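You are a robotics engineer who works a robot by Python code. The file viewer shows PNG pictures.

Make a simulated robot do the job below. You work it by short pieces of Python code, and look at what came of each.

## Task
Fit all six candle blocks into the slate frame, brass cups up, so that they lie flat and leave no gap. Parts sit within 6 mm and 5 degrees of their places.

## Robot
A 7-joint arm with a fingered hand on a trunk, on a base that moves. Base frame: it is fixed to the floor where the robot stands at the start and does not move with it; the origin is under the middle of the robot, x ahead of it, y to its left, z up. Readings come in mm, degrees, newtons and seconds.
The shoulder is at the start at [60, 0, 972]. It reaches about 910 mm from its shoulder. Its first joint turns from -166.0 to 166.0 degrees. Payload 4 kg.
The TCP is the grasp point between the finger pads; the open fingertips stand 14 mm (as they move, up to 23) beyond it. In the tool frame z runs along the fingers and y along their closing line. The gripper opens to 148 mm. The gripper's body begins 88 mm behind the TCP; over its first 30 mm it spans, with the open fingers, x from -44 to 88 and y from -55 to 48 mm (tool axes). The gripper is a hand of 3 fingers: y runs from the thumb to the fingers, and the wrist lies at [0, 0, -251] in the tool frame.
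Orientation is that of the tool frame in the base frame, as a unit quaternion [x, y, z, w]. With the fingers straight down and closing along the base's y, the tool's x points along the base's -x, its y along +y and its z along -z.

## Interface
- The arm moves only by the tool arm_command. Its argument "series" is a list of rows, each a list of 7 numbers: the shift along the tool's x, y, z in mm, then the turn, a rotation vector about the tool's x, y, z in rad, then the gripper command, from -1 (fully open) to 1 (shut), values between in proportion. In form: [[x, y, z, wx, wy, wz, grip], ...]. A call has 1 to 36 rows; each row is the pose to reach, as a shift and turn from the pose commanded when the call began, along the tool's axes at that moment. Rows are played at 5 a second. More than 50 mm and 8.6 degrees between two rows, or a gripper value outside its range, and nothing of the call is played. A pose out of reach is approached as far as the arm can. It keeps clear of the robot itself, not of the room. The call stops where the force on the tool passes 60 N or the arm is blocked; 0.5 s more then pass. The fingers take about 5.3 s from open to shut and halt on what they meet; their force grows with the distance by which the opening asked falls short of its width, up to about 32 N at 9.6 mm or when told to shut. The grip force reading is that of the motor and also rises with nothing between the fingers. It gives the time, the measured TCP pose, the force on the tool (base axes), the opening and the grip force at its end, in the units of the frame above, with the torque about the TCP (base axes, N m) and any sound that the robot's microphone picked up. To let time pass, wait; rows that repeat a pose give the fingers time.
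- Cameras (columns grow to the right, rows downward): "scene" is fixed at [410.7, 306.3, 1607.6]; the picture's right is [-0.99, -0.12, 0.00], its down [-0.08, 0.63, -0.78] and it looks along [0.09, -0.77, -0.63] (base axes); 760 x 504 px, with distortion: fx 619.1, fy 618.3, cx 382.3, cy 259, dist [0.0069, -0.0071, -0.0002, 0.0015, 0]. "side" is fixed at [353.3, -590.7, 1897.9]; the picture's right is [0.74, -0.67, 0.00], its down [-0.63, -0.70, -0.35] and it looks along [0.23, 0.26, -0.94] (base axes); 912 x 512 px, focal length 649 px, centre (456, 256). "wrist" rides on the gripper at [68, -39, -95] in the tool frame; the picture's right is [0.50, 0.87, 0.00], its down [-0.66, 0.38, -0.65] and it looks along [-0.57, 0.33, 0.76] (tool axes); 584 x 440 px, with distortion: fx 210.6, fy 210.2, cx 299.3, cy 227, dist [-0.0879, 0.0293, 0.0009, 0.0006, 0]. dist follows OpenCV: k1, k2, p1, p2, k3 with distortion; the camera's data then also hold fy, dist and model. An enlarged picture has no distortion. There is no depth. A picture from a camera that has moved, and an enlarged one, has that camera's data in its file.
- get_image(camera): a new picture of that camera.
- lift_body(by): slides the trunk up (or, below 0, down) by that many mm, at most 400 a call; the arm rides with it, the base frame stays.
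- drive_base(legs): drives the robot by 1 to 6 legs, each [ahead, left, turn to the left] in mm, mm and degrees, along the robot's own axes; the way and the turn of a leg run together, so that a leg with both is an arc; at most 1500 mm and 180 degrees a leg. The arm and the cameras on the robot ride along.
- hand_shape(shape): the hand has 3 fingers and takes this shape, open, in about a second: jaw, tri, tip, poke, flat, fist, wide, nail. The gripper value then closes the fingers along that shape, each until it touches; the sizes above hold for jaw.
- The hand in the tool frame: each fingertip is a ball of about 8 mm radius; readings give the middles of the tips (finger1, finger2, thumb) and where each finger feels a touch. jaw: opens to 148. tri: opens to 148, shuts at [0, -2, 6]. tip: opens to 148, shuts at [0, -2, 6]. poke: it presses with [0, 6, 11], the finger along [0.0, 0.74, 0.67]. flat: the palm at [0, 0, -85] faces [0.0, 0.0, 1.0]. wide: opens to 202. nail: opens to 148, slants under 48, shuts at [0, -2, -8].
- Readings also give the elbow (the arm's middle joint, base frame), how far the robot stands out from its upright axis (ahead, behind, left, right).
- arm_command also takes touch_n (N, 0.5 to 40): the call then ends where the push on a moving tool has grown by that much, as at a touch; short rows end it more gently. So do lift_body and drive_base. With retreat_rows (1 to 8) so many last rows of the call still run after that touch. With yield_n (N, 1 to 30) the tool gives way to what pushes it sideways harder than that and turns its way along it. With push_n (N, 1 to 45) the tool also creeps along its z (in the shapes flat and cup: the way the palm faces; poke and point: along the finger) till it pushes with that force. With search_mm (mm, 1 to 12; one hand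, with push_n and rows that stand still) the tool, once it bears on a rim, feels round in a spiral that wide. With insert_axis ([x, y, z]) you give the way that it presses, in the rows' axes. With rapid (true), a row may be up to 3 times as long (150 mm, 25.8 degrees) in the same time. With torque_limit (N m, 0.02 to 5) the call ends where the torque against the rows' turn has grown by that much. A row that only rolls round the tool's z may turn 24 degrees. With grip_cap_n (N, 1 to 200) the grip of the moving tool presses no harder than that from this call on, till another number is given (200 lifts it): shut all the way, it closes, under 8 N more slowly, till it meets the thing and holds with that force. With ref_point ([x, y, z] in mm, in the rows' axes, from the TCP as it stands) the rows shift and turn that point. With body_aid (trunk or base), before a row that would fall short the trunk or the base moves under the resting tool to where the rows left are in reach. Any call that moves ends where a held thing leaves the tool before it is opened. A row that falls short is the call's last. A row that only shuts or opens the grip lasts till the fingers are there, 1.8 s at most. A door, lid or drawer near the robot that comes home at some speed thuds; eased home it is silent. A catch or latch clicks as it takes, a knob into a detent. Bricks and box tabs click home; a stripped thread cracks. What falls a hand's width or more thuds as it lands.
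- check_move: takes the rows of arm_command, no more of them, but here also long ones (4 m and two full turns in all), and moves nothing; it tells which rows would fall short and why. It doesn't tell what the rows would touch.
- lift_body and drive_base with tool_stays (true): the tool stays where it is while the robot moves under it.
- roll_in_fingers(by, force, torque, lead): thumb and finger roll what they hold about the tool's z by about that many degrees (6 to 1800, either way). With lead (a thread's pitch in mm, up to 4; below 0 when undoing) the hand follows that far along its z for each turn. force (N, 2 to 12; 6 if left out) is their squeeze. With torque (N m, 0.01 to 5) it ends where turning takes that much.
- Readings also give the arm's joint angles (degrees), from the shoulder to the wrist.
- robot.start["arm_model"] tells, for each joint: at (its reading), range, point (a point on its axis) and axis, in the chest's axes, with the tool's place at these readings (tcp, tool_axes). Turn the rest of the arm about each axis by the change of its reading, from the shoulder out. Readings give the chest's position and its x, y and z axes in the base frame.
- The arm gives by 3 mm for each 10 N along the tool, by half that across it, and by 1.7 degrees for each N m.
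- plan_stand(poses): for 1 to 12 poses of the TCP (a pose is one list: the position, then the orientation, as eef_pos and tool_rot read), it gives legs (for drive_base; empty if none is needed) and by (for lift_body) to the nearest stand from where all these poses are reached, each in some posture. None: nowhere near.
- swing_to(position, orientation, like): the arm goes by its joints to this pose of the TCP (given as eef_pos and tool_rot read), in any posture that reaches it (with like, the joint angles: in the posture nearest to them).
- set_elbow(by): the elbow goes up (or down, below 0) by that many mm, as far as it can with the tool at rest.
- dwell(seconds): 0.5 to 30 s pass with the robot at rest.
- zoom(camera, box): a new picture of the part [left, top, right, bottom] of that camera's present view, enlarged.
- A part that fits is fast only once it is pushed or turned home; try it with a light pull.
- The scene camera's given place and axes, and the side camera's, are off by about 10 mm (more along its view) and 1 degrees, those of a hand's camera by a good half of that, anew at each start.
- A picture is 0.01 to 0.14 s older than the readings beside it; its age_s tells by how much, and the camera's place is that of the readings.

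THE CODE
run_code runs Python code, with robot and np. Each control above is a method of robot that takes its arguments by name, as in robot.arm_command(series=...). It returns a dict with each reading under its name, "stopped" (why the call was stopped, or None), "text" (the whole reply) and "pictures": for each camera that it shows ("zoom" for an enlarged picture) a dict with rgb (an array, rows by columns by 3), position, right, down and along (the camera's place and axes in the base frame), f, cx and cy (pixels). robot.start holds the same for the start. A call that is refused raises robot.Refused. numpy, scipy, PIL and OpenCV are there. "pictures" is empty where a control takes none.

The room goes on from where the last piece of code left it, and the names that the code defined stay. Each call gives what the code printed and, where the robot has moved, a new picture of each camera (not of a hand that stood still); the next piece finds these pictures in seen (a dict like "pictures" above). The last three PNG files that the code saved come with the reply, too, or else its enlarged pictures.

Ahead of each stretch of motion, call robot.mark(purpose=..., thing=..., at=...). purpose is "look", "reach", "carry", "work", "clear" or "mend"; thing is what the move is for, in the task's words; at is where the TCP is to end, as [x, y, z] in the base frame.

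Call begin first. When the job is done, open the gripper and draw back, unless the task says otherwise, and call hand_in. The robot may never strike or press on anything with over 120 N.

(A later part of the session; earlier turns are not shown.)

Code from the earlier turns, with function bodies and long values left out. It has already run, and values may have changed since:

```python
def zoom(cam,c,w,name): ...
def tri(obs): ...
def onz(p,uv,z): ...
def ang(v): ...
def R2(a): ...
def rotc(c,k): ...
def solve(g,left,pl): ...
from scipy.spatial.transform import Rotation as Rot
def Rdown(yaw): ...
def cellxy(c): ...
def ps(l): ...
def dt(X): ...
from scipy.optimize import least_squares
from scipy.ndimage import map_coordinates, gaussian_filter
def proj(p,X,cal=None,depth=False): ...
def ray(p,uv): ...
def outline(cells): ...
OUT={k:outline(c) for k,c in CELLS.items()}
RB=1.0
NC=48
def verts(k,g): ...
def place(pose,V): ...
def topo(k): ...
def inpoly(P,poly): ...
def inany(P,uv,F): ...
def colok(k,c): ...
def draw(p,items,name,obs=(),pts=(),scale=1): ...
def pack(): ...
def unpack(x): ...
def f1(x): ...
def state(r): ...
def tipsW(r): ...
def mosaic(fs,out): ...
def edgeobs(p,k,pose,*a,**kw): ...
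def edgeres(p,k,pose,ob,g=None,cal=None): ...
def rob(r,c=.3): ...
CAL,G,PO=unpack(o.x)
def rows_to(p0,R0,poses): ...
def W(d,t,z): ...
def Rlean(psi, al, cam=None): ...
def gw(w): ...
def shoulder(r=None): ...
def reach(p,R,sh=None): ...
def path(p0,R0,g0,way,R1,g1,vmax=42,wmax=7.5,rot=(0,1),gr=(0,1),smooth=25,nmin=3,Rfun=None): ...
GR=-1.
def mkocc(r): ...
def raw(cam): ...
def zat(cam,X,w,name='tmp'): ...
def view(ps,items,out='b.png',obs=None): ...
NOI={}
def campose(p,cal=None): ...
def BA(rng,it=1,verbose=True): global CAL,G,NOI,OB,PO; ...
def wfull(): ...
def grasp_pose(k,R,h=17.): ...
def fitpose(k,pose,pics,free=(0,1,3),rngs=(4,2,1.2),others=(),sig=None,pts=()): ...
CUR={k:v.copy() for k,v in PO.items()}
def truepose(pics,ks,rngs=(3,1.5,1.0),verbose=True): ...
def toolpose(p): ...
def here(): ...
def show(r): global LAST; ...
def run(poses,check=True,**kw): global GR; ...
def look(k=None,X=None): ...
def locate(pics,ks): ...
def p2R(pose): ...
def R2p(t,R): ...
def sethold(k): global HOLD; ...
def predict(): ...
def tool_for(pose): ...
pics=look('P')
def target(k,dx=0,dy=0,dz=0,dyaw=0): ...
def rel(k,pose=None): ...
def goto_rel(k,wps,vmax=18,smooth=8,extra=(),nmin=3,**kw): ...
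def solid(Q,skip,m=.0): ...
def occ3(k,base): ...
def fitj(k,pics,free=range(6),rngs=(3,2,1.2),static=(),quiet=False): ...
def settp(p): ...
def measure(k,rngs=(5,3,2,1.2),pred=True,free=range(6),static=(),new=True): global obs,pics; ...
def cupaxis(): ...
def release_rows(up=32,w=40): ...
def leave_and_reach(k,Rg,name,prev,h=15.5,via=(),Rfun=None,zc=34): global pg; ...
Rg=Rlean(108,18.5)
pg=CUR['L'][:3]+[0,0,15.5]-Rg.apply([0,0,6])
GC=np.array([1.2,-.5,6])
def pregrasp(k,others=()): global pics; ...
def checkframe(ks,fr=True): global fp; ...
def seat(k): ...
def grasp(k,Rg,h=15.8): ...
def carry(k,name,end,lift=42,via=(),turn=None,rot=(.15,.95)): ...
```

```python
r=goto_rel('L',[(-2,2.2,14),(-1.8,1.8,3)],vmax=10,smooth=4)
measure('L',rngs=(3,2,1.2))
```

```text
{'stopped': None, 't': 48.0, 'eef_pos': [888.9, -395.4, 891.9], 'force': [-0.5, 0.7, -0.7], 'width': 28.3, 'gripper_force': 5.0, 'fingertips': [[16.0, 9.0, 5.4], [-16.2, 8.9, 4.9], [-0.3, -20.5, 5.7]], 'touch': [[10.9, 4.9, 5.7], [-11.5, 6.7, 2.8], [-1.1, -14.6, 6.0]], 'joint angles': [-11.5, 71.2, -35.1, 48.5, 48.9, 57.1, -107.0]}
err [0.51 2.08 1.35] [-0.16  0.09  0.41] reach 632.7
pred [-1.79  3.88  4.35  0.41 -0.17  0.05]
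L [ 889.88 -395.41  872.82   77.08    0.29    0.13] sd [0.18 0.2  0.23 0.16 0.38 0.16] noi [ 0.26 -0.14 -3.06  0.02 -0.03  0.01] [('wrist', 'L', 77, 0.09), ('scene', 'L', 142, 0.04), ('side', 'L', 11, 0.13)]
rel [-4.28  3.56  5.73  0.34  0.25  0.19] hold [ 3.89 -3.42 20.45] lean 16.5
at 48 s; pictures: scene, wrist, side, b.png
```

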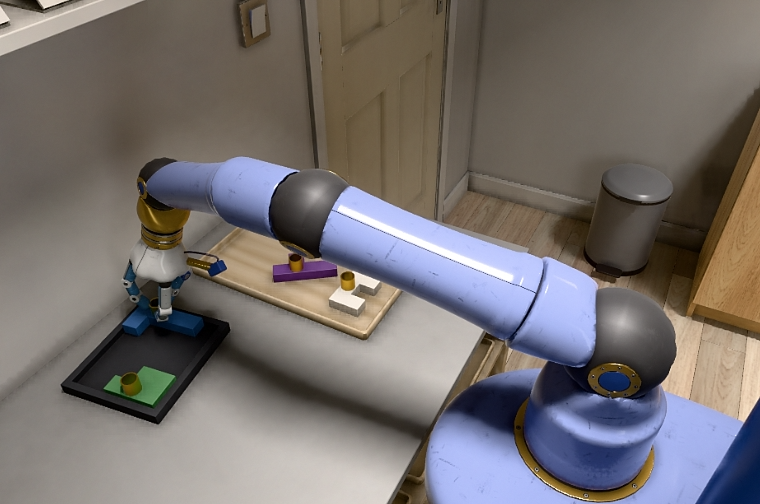

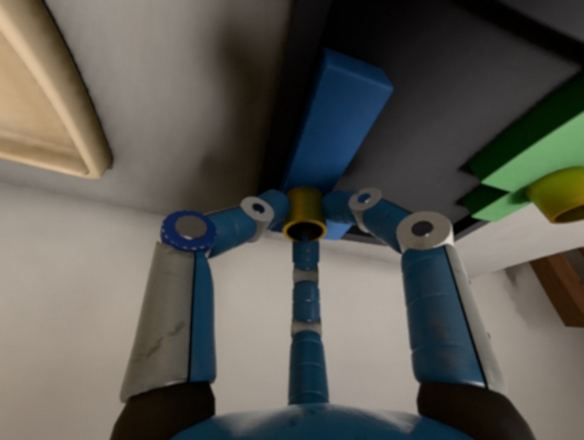

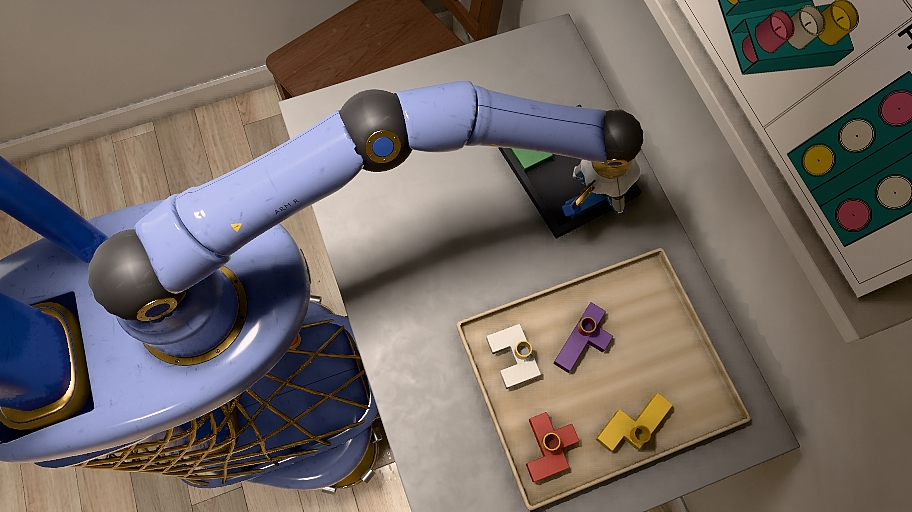

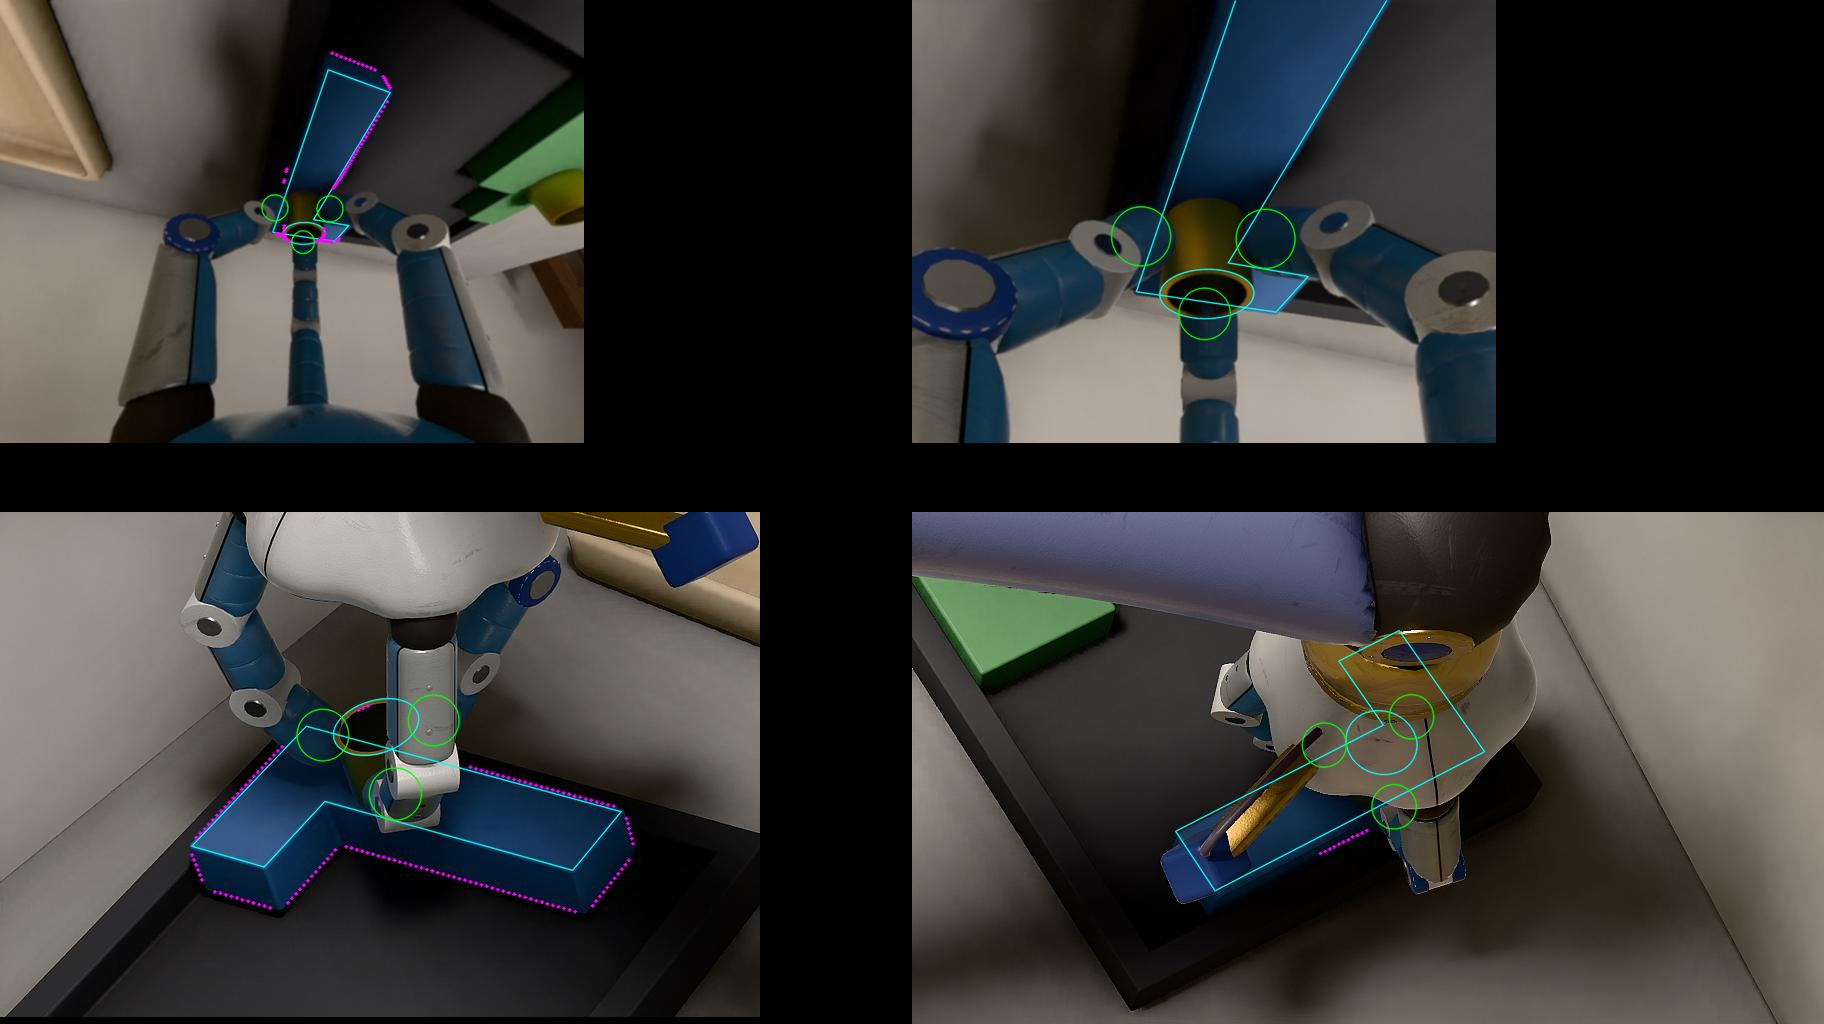

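```python
def edgeobs(p,k,pose,rng=2.0,step=2.0,others=(),occ=None,thr=5):
    V0=verts(k,G);V=place(pose,V0);o=campose(p)[0];Rp=p2R(pose);ol=Rp.inv().apply(o-pose[:3])
    if '_g' not in p: p['_g']=gaussian_filter(p['rgb'].astype(np.float32),(.8,.8,0))
    H,Wd=p['rgb'].shape[:2];E=[];up=np.array([0,0,1.])
    prisms=[(0,4,0.,'fr')] if k=='fr' else [(0,len(OUT[k][0]),RB,k),(2*len(OUT[k][0]),NC,0.,'cup')]
    for b,m,r,col in prisms:
        P=V0[b:b+m];Tn=np.roll(P,-1,0)-P;Nn=np.c_[Tn[:,1],-Tn[:,0],np.zeros(m)];Nn/=np.linalg.norm(Nn,axis=1)[:,None];ff=((ol-P)*Nn).sum(1)>0
        for i in range(m):
            j=(i+1)%m
            if ff[i]:
                if col!='cup':E.append((b+m+i,b+m+j,Nn[i]-up,r,col,1.5))
            else:E.append((b+i,b+j,Nn[i]+up,r,col,1.5))
            if ff[i]!=ff[j] and np.cross(Nn[i],Nn[j])[2]>0:E.append((b+j,b+m+j,Nn[i]+Nn[j],r,col,1.5))
            if k=='fr' and (ol-V0[8+i])@Nn[i]<-.25*ol[2]:E.append((8+i,8+j,up,0.,'fr',12))
    I=[];J=[];S=[];D=[];Rr=[];C=[]
    for i,j,d,r,col,mg in E:
        L=np.linalg.norm(V[i]-V[j]);n=max(1,int(L/step));s=(np.arange(n)+.5)/n
        if L>8:s=s[(s*L>mg)&((1-s)*L>mg)]
        n=len(s);I+=[i]*n;J+=[j]*n;S+=list(s);D+=[d/np.linalg.norm(d)]*n;Rr+=[r]*n;C+=[col]*n
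    I,J,S,D,Rr,C=map(np.array,(I,J,S,D,Rr,C))
    X0=V0[I]*(1-S[:,None])+V0[J]*S[:,None];X=V[I]*(1-S[:,None])+V[J]*S[:,None]
    q,d=proj(p,X,depth=True);sc=p['f']/np.maximum(d,1)
    t=proj(p,X+(V[J]-V[I])*1e-3)-q;t/=np.linalg.norm(t,axis=1)[:,None]+1e-12;n=np.c_[t[:,1],-t[:,0]]
    n*=np.sign(((proj(p,X+Rp.apply(D)*.01)-q)*n).sum(1))[:,None];q=q+n*(Rr*sc)[:,None]
    ok=(d>30)&(q[:,0]>6)&(q[:,0]<Wd-7)&(q[:,1]>6)&(q[:,1]<H-7)
    Dv=ol-X0;Dv/=np.linalg.norm(Dv,axis=1)[:,None];N3=np.cross(V0[J]-V0[I],Dv);N3/=np.linalg.norm(N3,axis=1)[:,None];N3*=np.sign((N3*D).sum(1))[:,None]
    Xo=X0+N3*(Rr+1.5)[:,None]
    if k!='fr':
        Vv,Nv=OUT[k];s=np.arange(-60,90,1.5);Q=(Xo[:,None]+Dv[:,None]*s[None,:,None]).reshape(-1,3)
        mb=(inpoly(Q[:,:2],Vv*G['pitch']-Nv*G['gap'])&(Q[:,2]<0)&(Q[:,2]>-G['h'])).reshape(len(X),-1)
        mc=((np.hypot(Q[:,0],Q[:,1])<G['cr']+2)&(Q[:,2]>0)&(Q[:,2]<G['ch']+2)).reshape(len(X),-1)
        ok&=~((C!='cup')&(mb|mc).any(1))
    if occ is not None and ok.any():
        idx=np.where(ok)[0];ok[idx]=~(occ(p,place(pose,Xo[idx]))|occ(p,X[idx]))
    res=[]
    for m in np.where(ok)[0]:
        R_=max(rng*sc[m],2.);u=np.arange(-R_-3,R_+3.01,.5);pts=q[m]+u[:,None]*n[m]
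        c=np.stack([map_coordinates(p['_g'][...,ch],[pts[:,1],pts[:,0]],order=1,mode='nearest') for ch in range(3)],1)
        gr=np.gradient(c,.5,axis=0)
        if k=='fr': gm=gr.sum(1)/1.7
        elif C[m]=='U': gm=np.linalg.norm(gr,axis=1)
        else: gm=np.sqrt(((gr-gr.mean(1,keepdims=True))**2).sum(1)*4+.3*gr.mean(1)**2)
        w=gm*np.roll(colok(str(C[m]),c),5);w[:6]=0;w[-6:]=0;b=int(np.argmax(w))
        if w[b]<thr or gm[b]<gm[b-1] or gm[b]<gm[b+1]: continue
        off=.5*(gm[b-1]-gm[b+1])/(gm[b-1]-2*gm[b]+gm[b+1]-1e-9)
        res.append([I[m],J[m],S[m],Rr[m],*(q[m]+n[m]*(u[b]+.5*off)),*n[m],1/sc[m]])
    return np.array(res) if res else None
CUR['L']=target('L',-1.8,1.8,3);NOI.pop(LAST['t'])
measure('L',rngs=(3,2,1.2),pred=False,new=False,static=['fr','P'])
```

```text
L [ 890.68 -396.55  871.58   77.15    0.26    0.07] sd [0.16 0.2  0.22 0.14 0.38 0.14] noi [-0.72 -0.64 -1.66  0.12 -0.13 -0.08] [('wrist', 'L', 75, 0.09), ('scene', 'L', 141, 0.04), ('side', 'L', 12, 1.34), ('wrist', 'fr', 27, 0.13), ('wrist', 'P', 82, 0.3)]
rel [-3.25  2.64  4.48  0.41  0.23  0.12] hold [ 3.9  -3.39 20.32] lean 16.4
at 48 s; pictures: b.png
```

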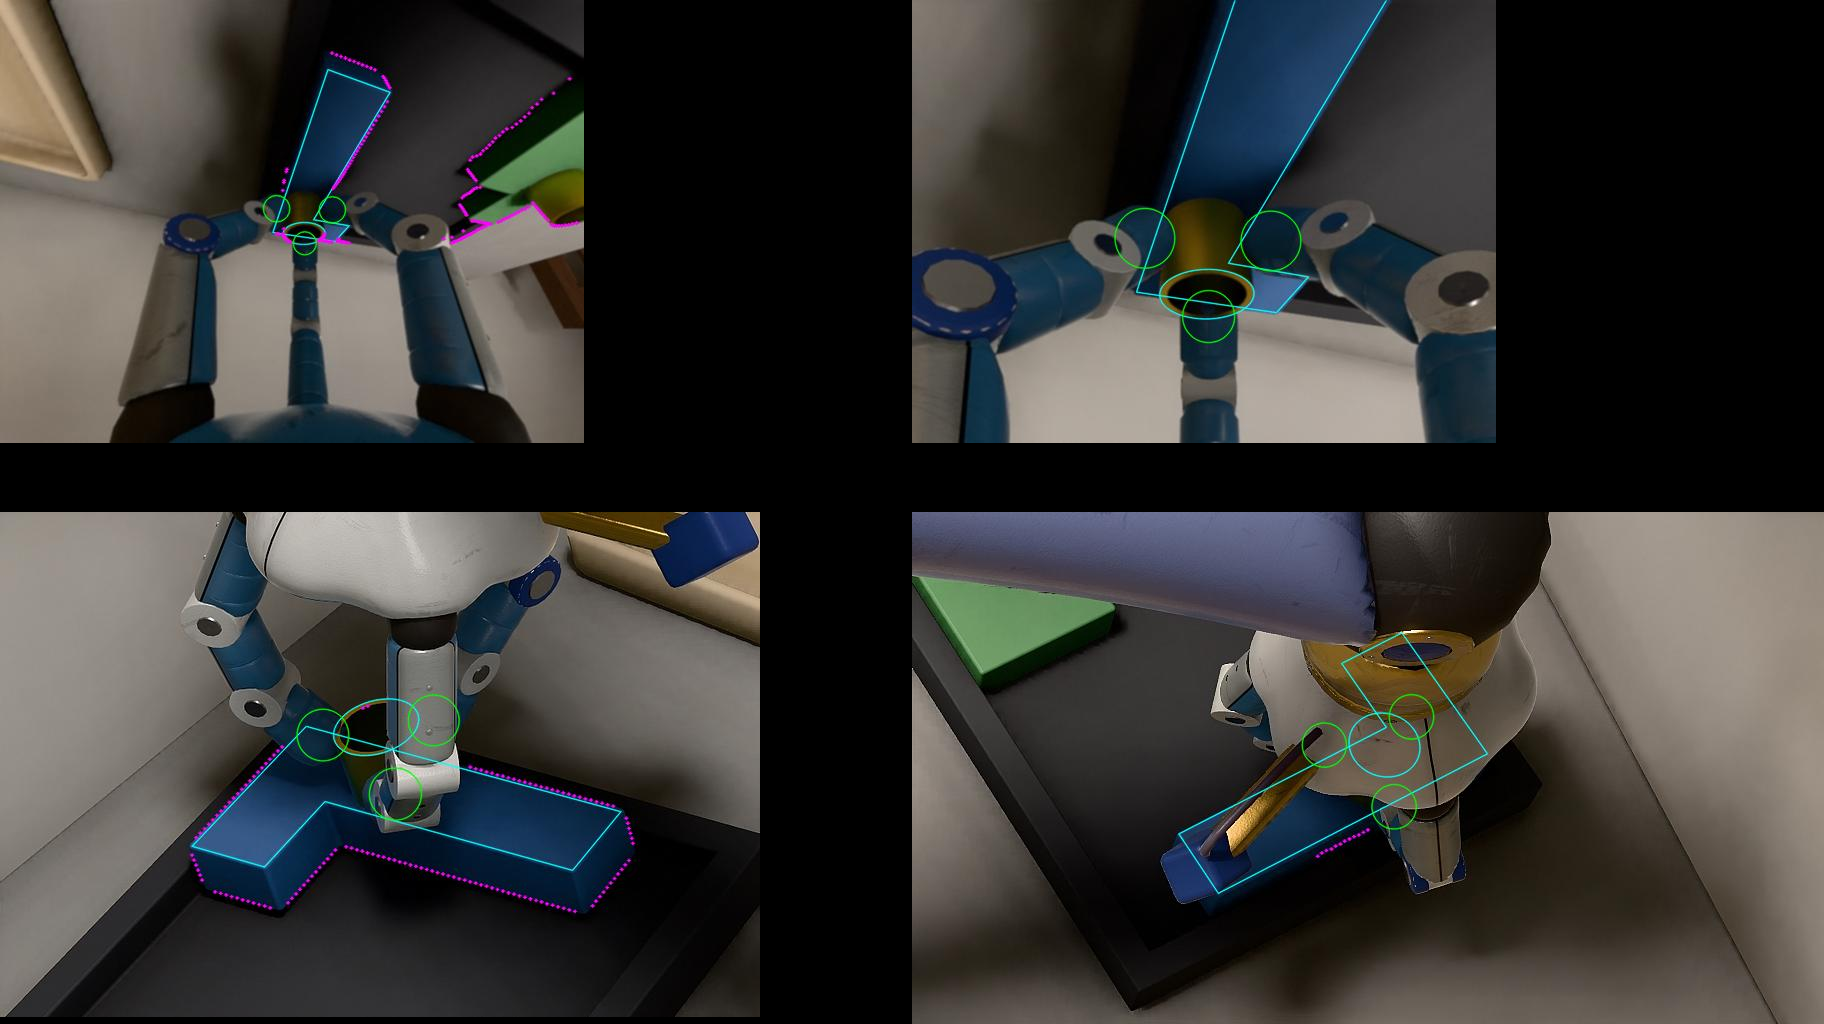

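```python
r=goto_rel('L',[(.8,-.8,1.8),(.9,-.9,-.3)],vmax=3,smooth=1.5)
measure('L',rngs=(3,2,1.2),static=['fr','P'])
```

```text
{'stopped': None, 't': 49.5, 'eef_pos': [893.0, -400.6, 887.8], 'force': [-1.5, 1.4, 1.2], 'width': 28.8, 'gripper_force': 5.3, 'fingertips': [[15.8, 10.3, 4.4], [-14.7, 9.3, 4.7], [-0.4, -19.9, 4.5]], 'touch': [[12.6, 5.1, 4.8], [-9.9, 5.7, 3.2], [-1.6, -13.9, 5.4]], 'joint angles': [-10.6, 72.8, -35.2, 45.6, 48.7, 57.8, -105.5]}
err [0.5  0.2  0.31] [ 0.32 -0.08  0.07] reach 636.4
pred [ 1.34 -0.47  0.01  0.07  0.33 -0.01]
L [ 893.6  -400.16  867.54   76.97    0.26    0.06] sd [0.17 0.22 0.24 0.16 0.42 0.16] noi [ 0.5   0.18 -0.42  0.12 -0.1  -0.03] [('wrist', 'L', 68, 0.1), ('scene', 'L', 142, 0.03), ('wrist', 'fr', 35, 0.03), ('wrist', 'P', 71, 0.31)]
rel [ 0.43 -0.21  0.45  0.23  0.24  0.11] hold [ 4.27 -3.31 19.96] lean 16.4
at 50 s; pictures: scene, wrist, side, b.png
```

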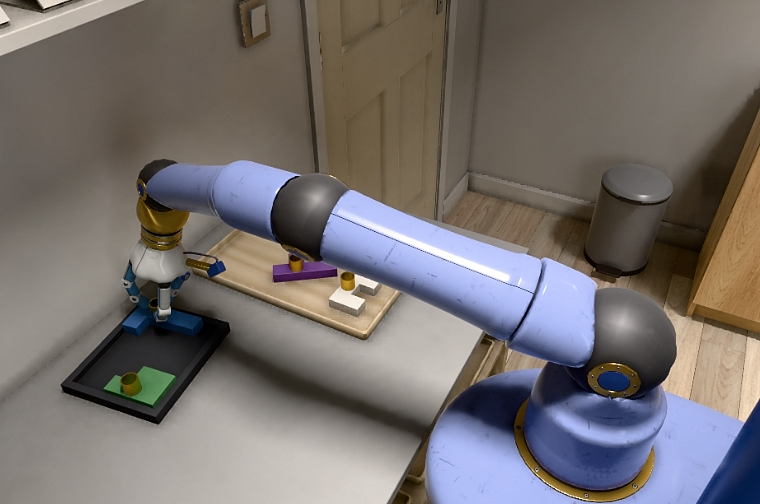

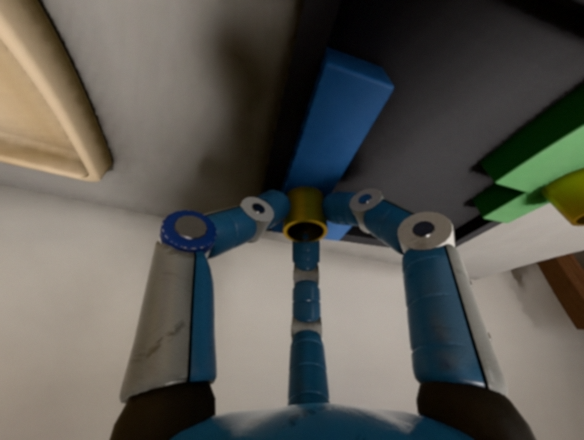

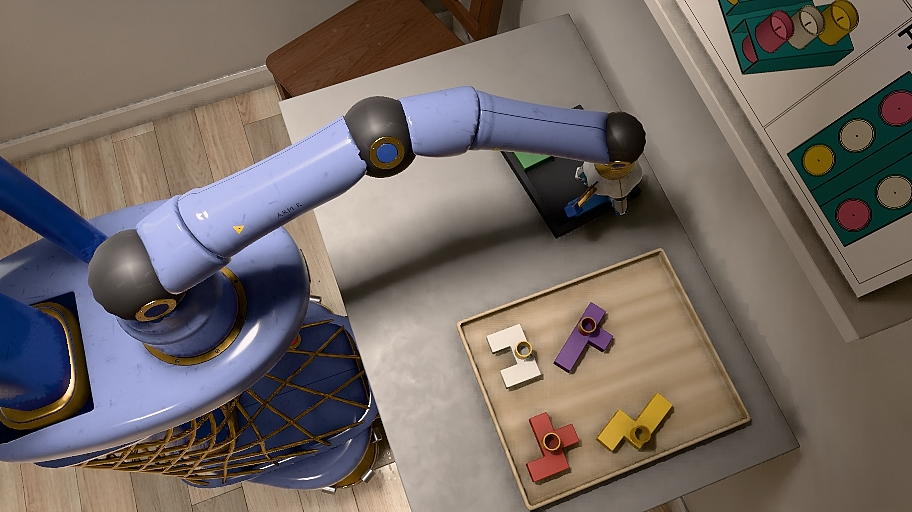

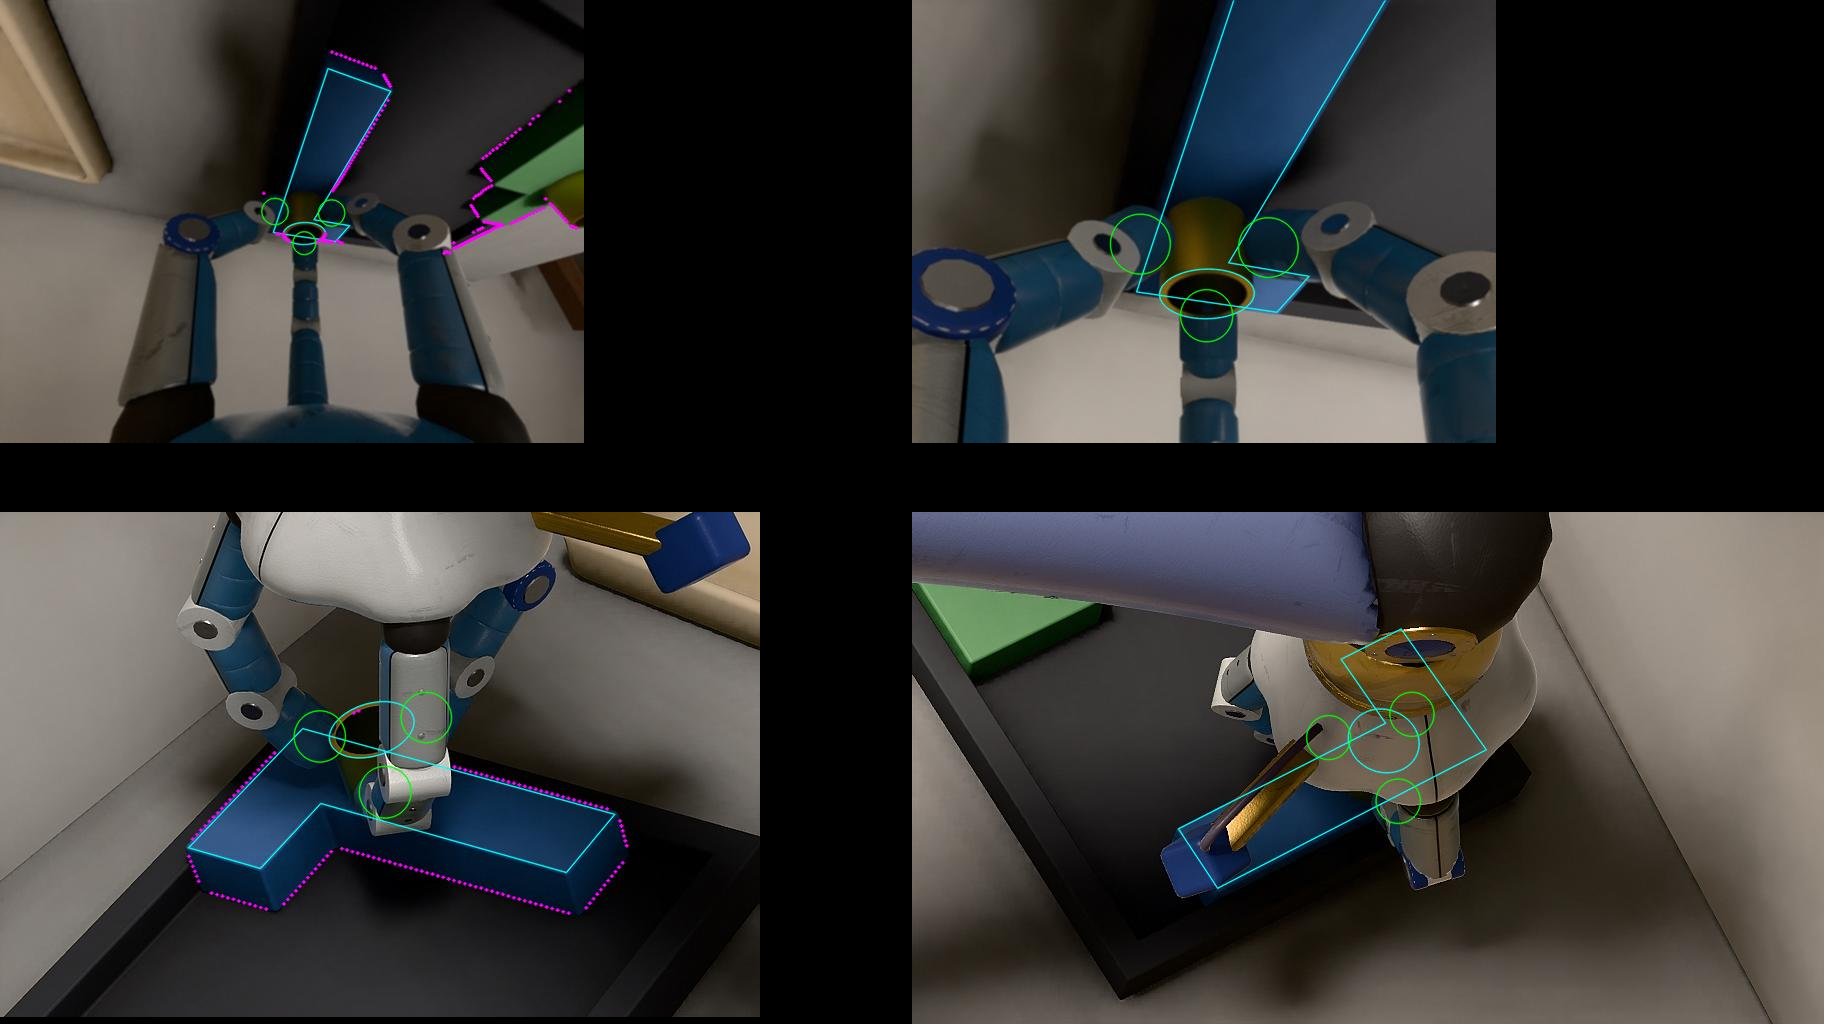

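```python
def leave_and_reach(k,Rg,name,prev,h=15.8,via=(),Rfun=None,zc=34,w=37):
    global pg
    pg=CUR[k][:3]+[0,0,h]-Rg.apply(GC);pp=pg+[0,0,27]+Rg.apply([0,0,-3])
    p,R=here();p1=p+[0,0,.0]
    ps_=path(p1,R,gw(w),[p+[0,0,zc+6]+R.apply([0,0,-4]),*via,pp+W(-4,0,14),pp],Rg,gw(42),vmax=40,rot=(.12,.92),gr=(.15,.3),smooth=14,Rfun=Rfun)
    print(len(ps_),'reach grasp',reach(pg,Rg),'max',max(reach(a,b) for a,b,_ in ps_))
    c=robot.check_move(series=rows_to(p,R,ps_))['text']
    if not c.startswith('every row'): print(c);return None
    robot.mark(purpose='clear',thing=prev,at=(p+[0,0,zc]).tolist())
    r=run([(p1,R,gw(w))],check=False);LAST['tp']=(p1,R)
    robot.mark(purpose='reach',thing=name,at=pg.tolist())
    return run(ps_)
Rg=Rlean(111,20)
r=leave_and_reach('N',Rg,'yellow candle block','blue candle block',via=[W(905,-250,948)])
def locate(pics,ks):
    r=pics[0]['r'];key=r['t'];NOI.setdefault(key,np.zeros(6))
    for rng in (4,2,1.2):
        obs=[(p,k,edgeobs(p,k,CUR[k],rng,occ=occ3(k,p['occ']),thr=3)) for p in pics for k in ks];obs=[o for o in obs if o[2] is not None]
        f=lambda x:np.concatenate([rob(edgeres(p,k,CUR[k],ob,None,{**CAL,key:x}),max(.3,rng/4))/.6 for p,k,ob in obs]+[x/[1.5,1.5,1.5,.15,.15,.15]])
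        NOI[key]=least_squares(f,NOI[key]).x
    settp(pics[0]);print('noi',NOI[key],[(k,len(ob),round(float(np.median(abs(edgeres(p,k,CUR[k],ob)))),2)) for p,k,ob in obs])
seat('L');pregrasp('N');checkframe('PL')
```

```text
18 reach grasp 618.0355452872947 max 635.7908299551234
{'stopped': None, 't': 50.8, 'eef_pos': [893.6, -400.1, 886.2], 'force': [1.1, 0.0, 0.2], 'mean force': [-0.37, 0.61, 0.46], 'width': 36.4, 'gripper_force': 0.2, 'fingertips': [[22.2, 12.7, 5.5], [-21.8, 12.7, 4.3], [0.5, -24.2, 5.3]], 'joint angles': [-10.6, 72.9, -35.2, 45.5, 48.8, 57.7, -105.5]}
err [ 1.52 -0.36 -0.15] [ 0.1   0.05 -0.06] reach 637.7
{'stopped': None, 't': 54.9, 'eef_pos': [627.8, -719.0, 913.0], 'force': [0.6, 0.7, 0.0], 'width': 41.5, 'gripper_force': 0.1, 'fingertips': [[25.9, 15.3, 6.7], [-24.2, 15.5, 6.0], [0.5, -29.5, 5.9]], 'joint angles': [6.0, 75.1, -60.5, 55.8, 54.2, 56.3, -42.9]}
err [-0.5   0.03 -2.79] [-0.01  0.06 -0.02] reach 616.3
noi [-0.15 -0.56 -0.62  0.04 -0.02  0.04] [('N', 197, 0.12)]
frame moved [0.02 0.04 0.  ]
P [-1.05  0.98  0.   -0.04  0.    0.  ]
L [ 0.77 -0.52  0.    0.25  0.    0.  ]
at 55 s; pictures: scene, wrist, side, b.png, c.png
```

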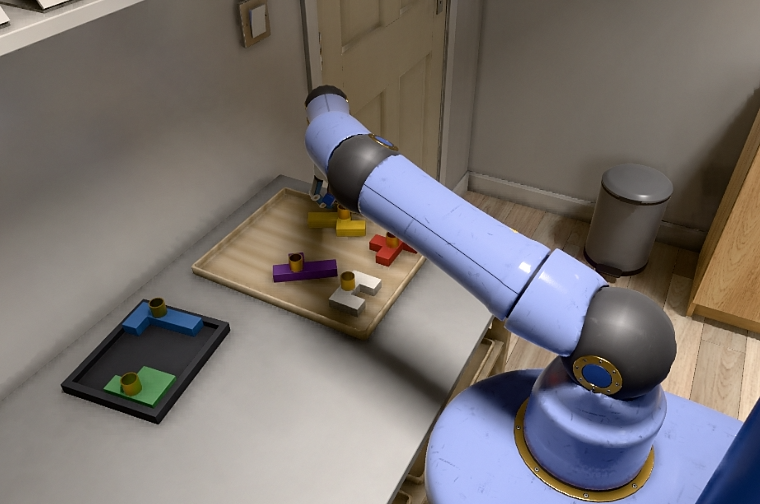

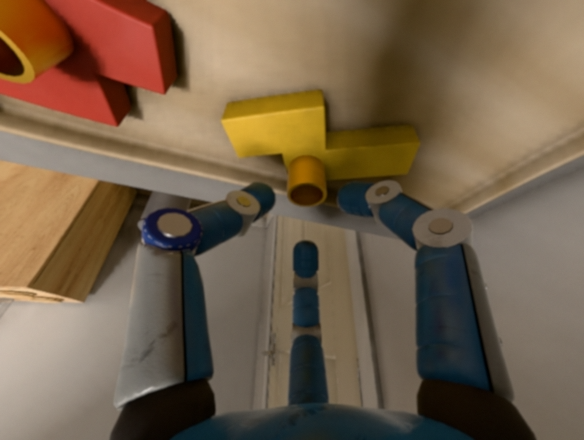

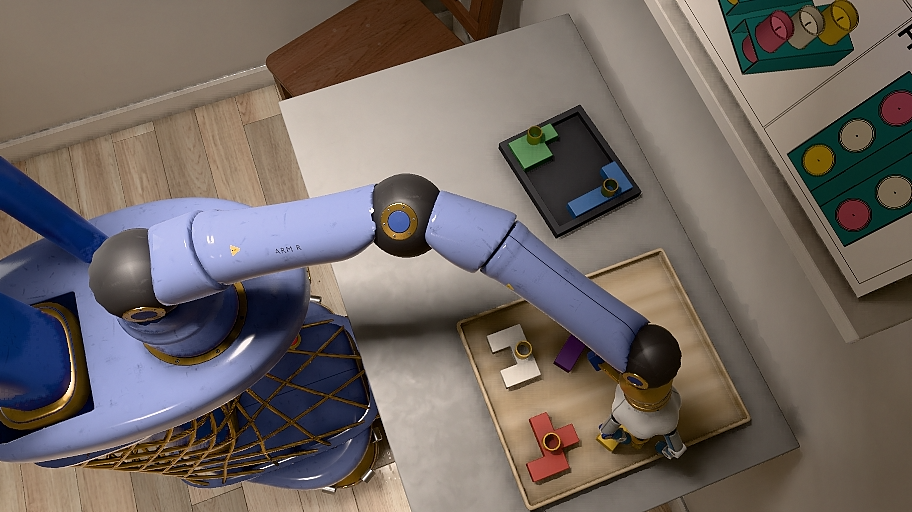

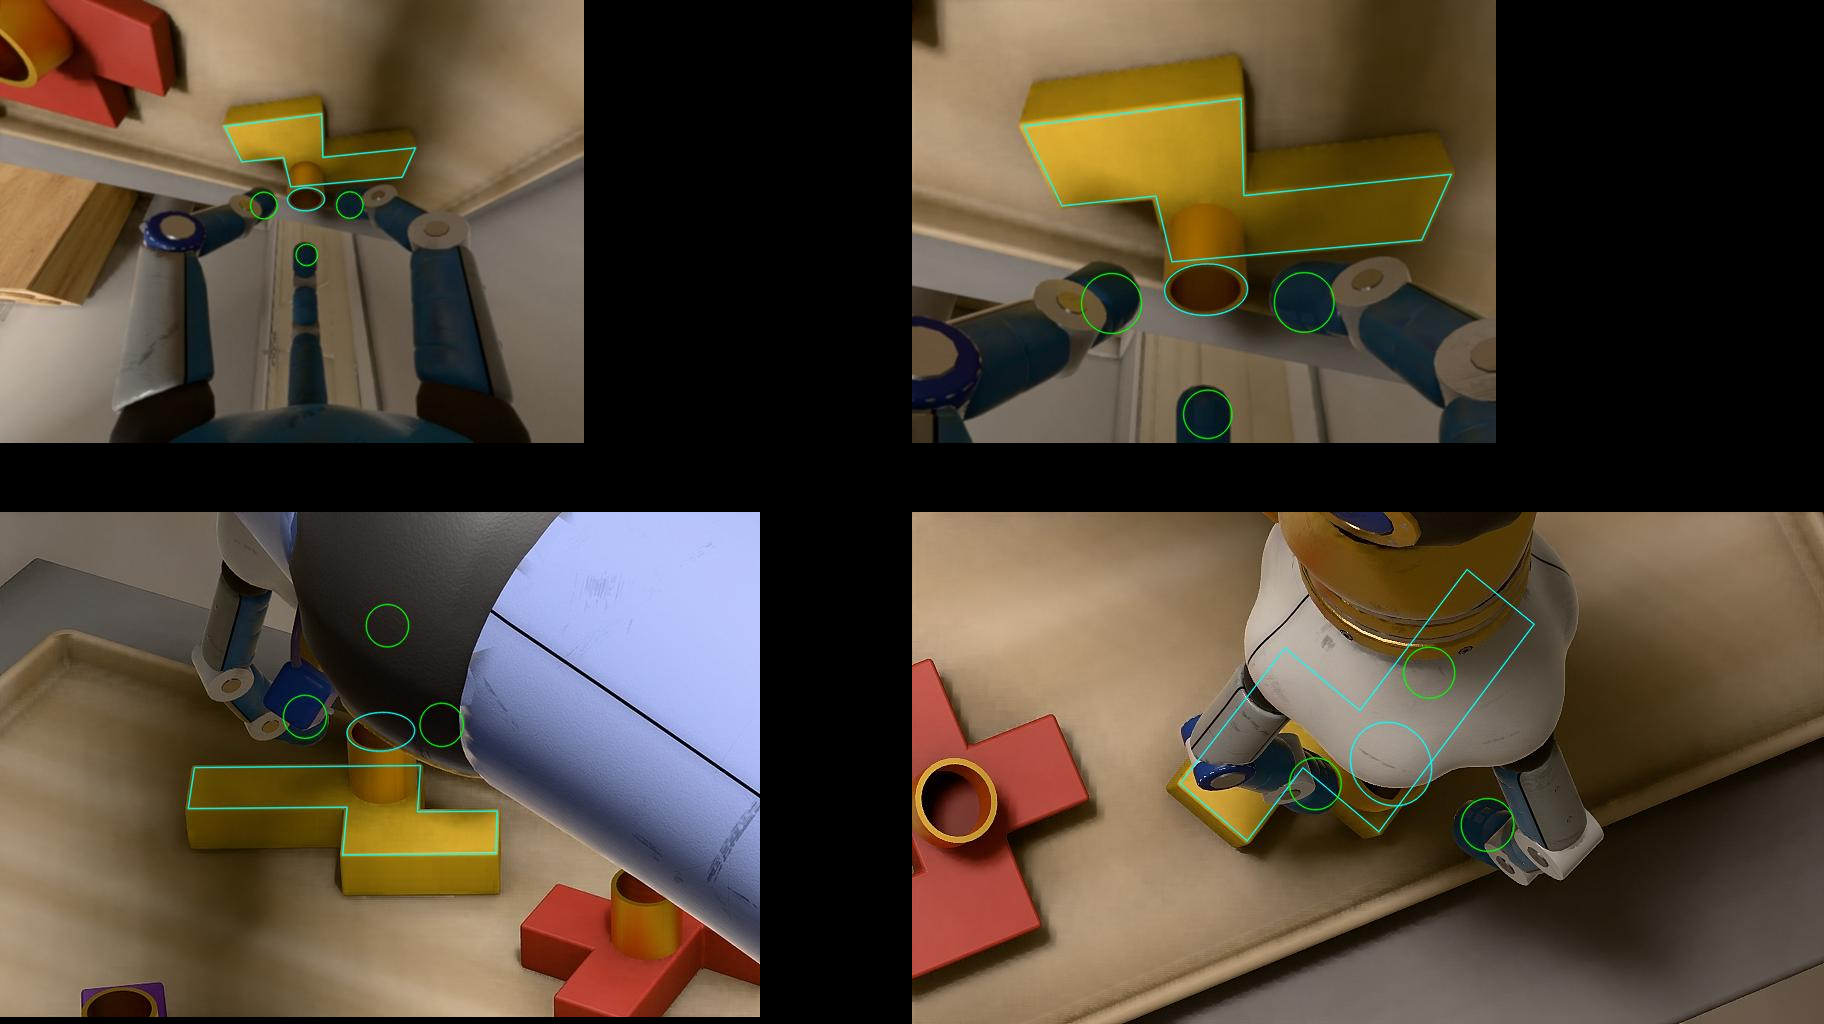

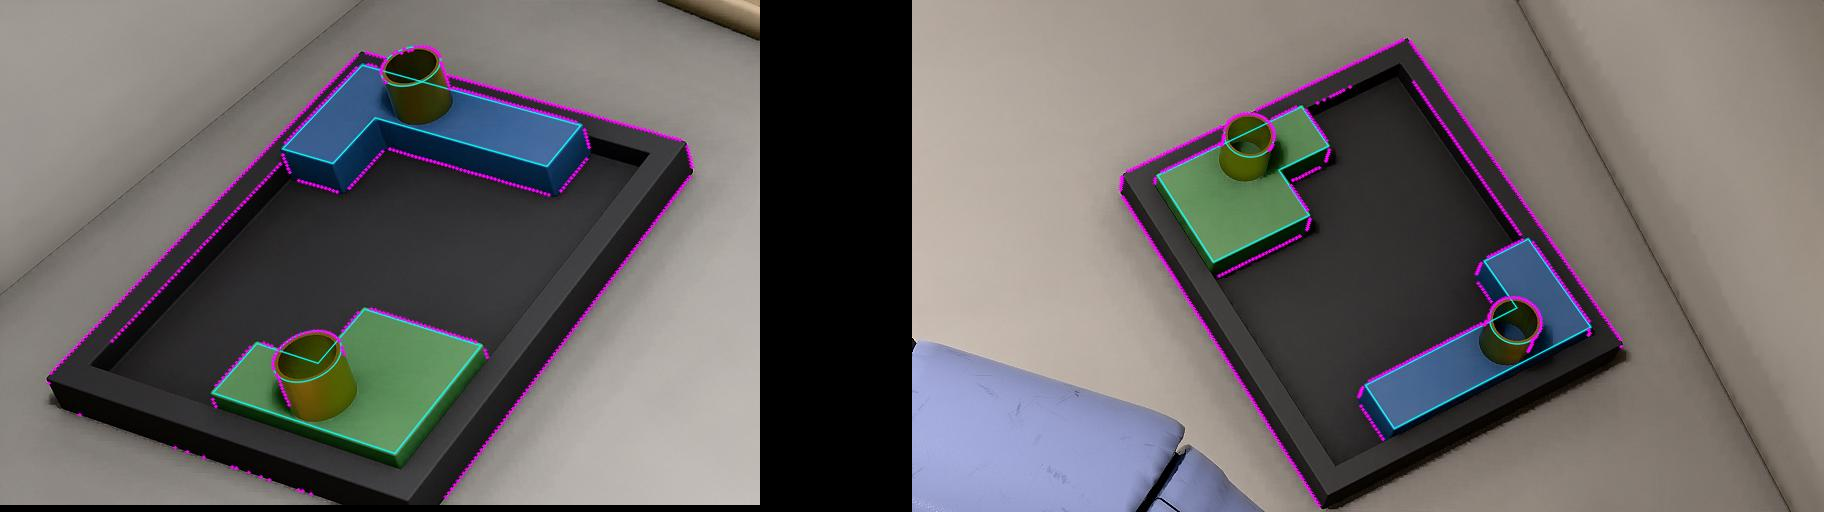

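```python
GC=np.array([.6,-.6,6])
r=grasp('N',Rg,h=15.6)
measure('N',rngs=(3,2,1.2),pred=False,static=['F'])
```

```text
{'stopped': None, 't': 57.3, 'eef_pos': [627.7, -718.1, 888.4], 'force': [-0.5, -0.2, 0.2], 'mean force': [-0.01, -0.42, -0.09], 'width': 29.5, 'gripper_force': 4.8, 'fingertips': [[17.4, 9.1, 4.1], [-15.7, 9.4, 4.6], [0.1, -19.1, 3.8]], 'touch': [[10.9, 4.9, 5.1], [-10.2, 7.3, 1.3], [2.5, -13.2, 5.5]], 'joint angles': [6.4, 77.1, -59.0, 55.8, 54.7, 53.9, -42.8]}
err [-0.64  0.86  1.54] [-0.15 -0.01  0.07] reach 615.9
N [ 627.26 -717.92  864.21    6.05   -0.05   -0.01] sd [0.11 0.13 0.22 0.16 0.47 0.21] noi [-0.46 -0.11 -0.87  0.02 -0.02  0.01] [('wrist', 'N', 136, 0.11), ('scene', 'N', 82, 0.05), ('side', 'N', 46, 0.09), ('wrist', 'F', 40, 0.04)]
rel [-216.08 -430.61   -2.88  -70.7    -0.05   -0.02] hold [ 6.08 -3.61 22.  ] lean 20.1
at 57 s; pictures: scene, wrist, side, b.png
```

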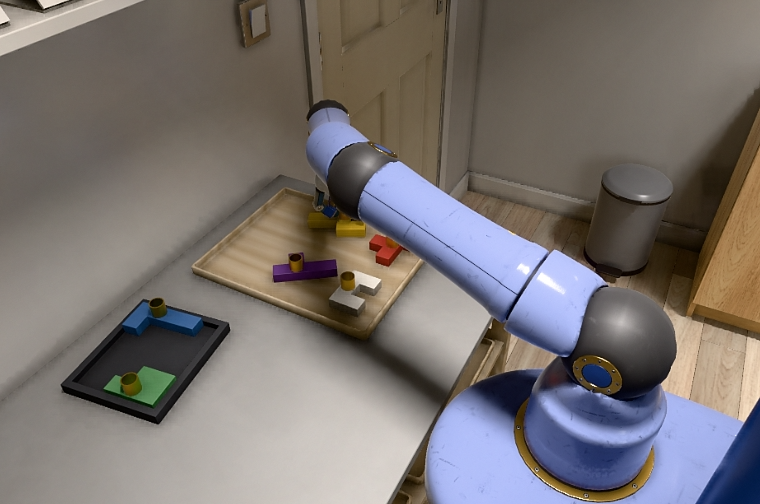

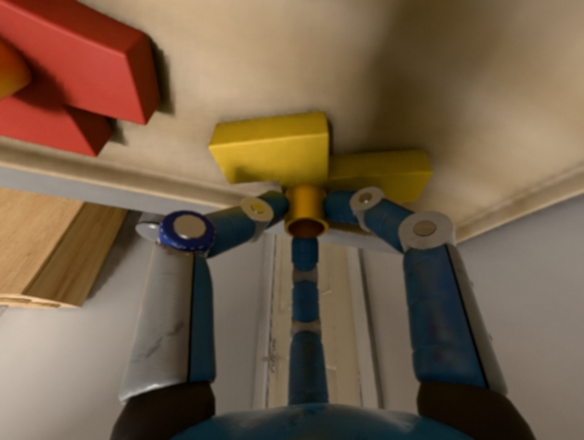

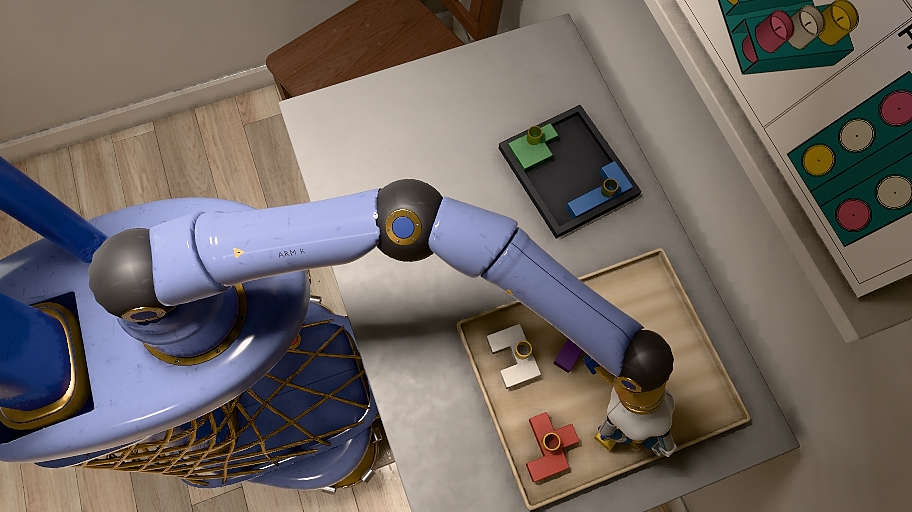

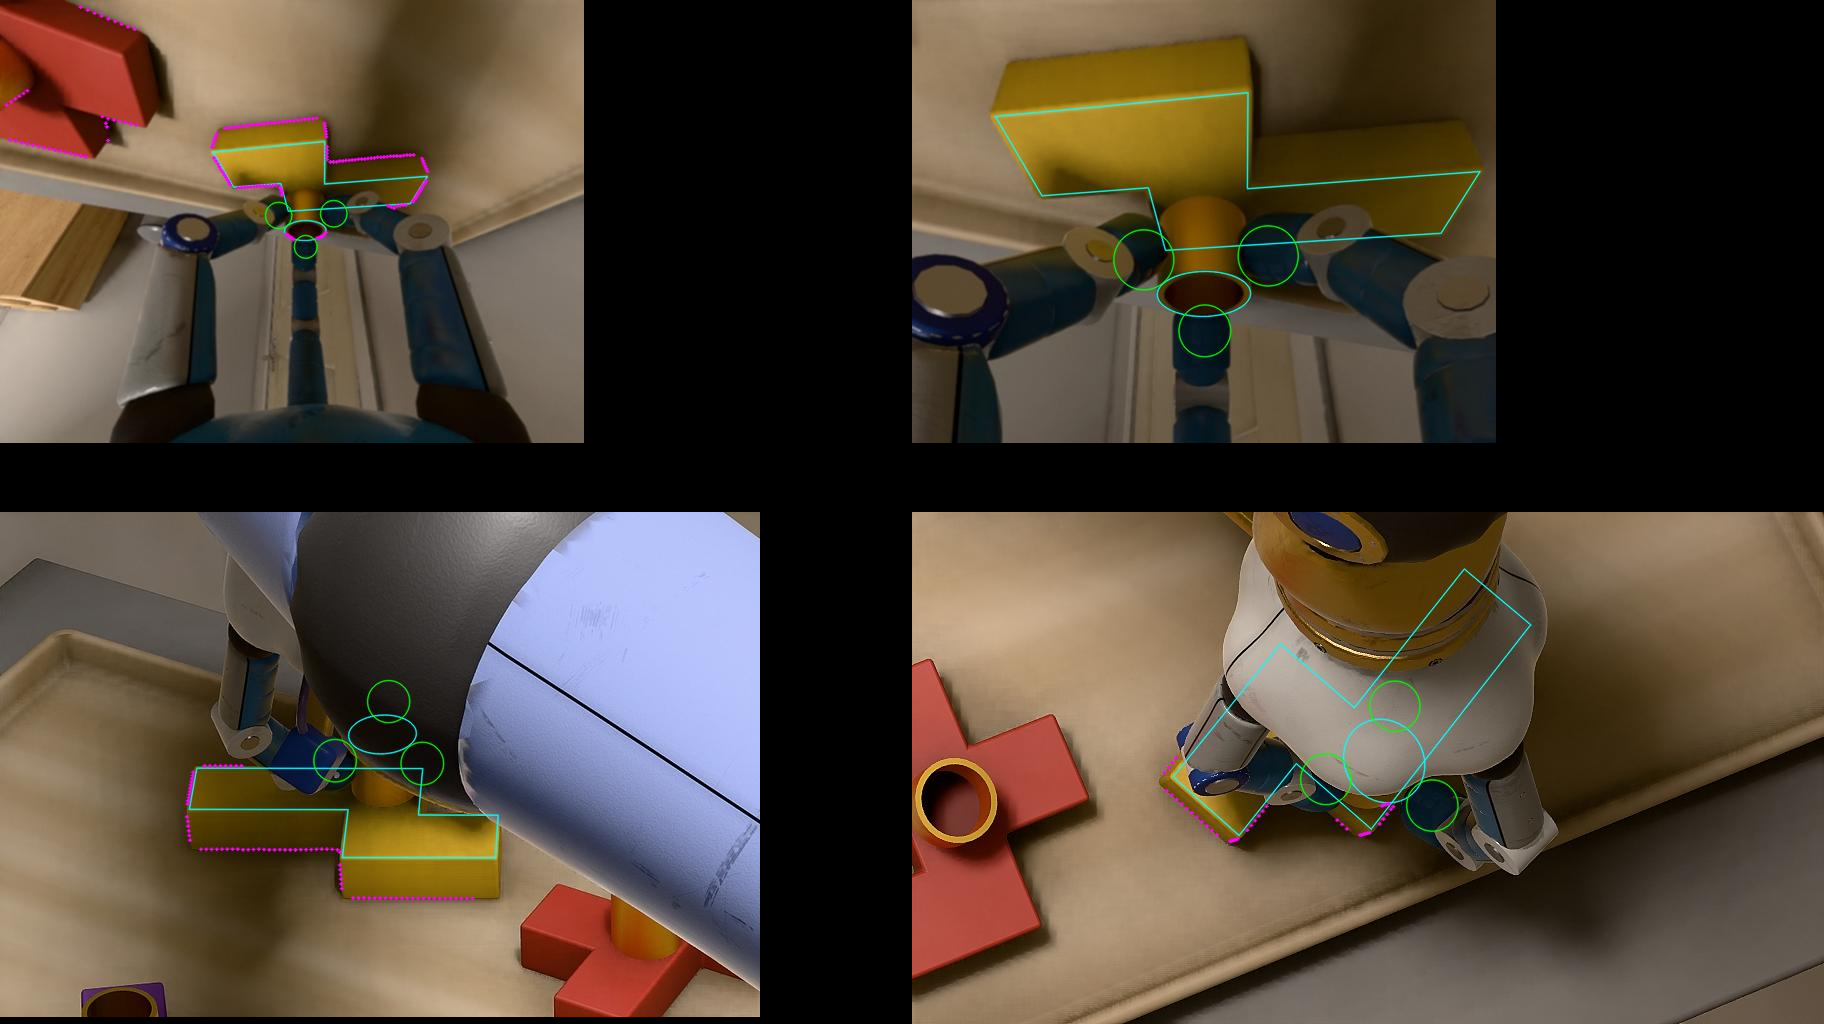

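```python
r=carry('N','yellow candle block',(-6,8,30),lift=62,rot=(.12,.85))
measure('N',rngs=(8,5,3,2,1.2),static=['fr','P','L'])
```

```text
21 [615, 615, 615, 609, 600, 592, 585, 581, 577, 576, 576, 578, 582, 587, 594, 602, 612, 623, 631, 631, 631]
{'stopped': None, 't': 62.1, 'eef_pos': [933.1, -341.2, 921.3], 'force': [-0.5, -0.4, -0.8], 'width': 29.2, 'gripper_force': 4.4, 'fingertips': [[16.7, 9.3, 4.9], [-15.0, 8.0, 3.6], [0.1, -19.1, 3.8]], 'touch': [[11.0, 6.0, 4.6], [-8.7, 6.9, 3.4], [1.4, -13.9, 4.9]], 'joint angles': [-23.2, 72.1, -46.0, 47.3, 51.0, 54.4, -74.7]}
err [ 3.3  -1.15  1.38] [ 0.18 -0.23 -0.07] reach 634.0
pred [-2.45  7.73 31.39 -0.07  0.22 -0.18]
N [ 935.83 -342.47  898.16   76.74   -5.33   -7.17] sd [0.15 0.11 0.22 0.14 0.35 0.49] noi [-0.97 -0.47 -0.6  -0.03 -0.02  0.08] [('wrist', 'N', 133, 0.26), ('scene', 'N', 121, 0.07), ('side', 'N', 86, 0.06), ('wrist', 'fr', 91, 0.1), ('wrist', 'P', 58, 0.53), ('wrist', 'L', 105, 0.21)]
rel [-1.76  5.57 31.06 -0.02 -3.54 -8.2 ] hold [ 4.28 -3.82 22.79] lean 12.1
at 62 s; pictures: scene, wrist, side, b.png
```

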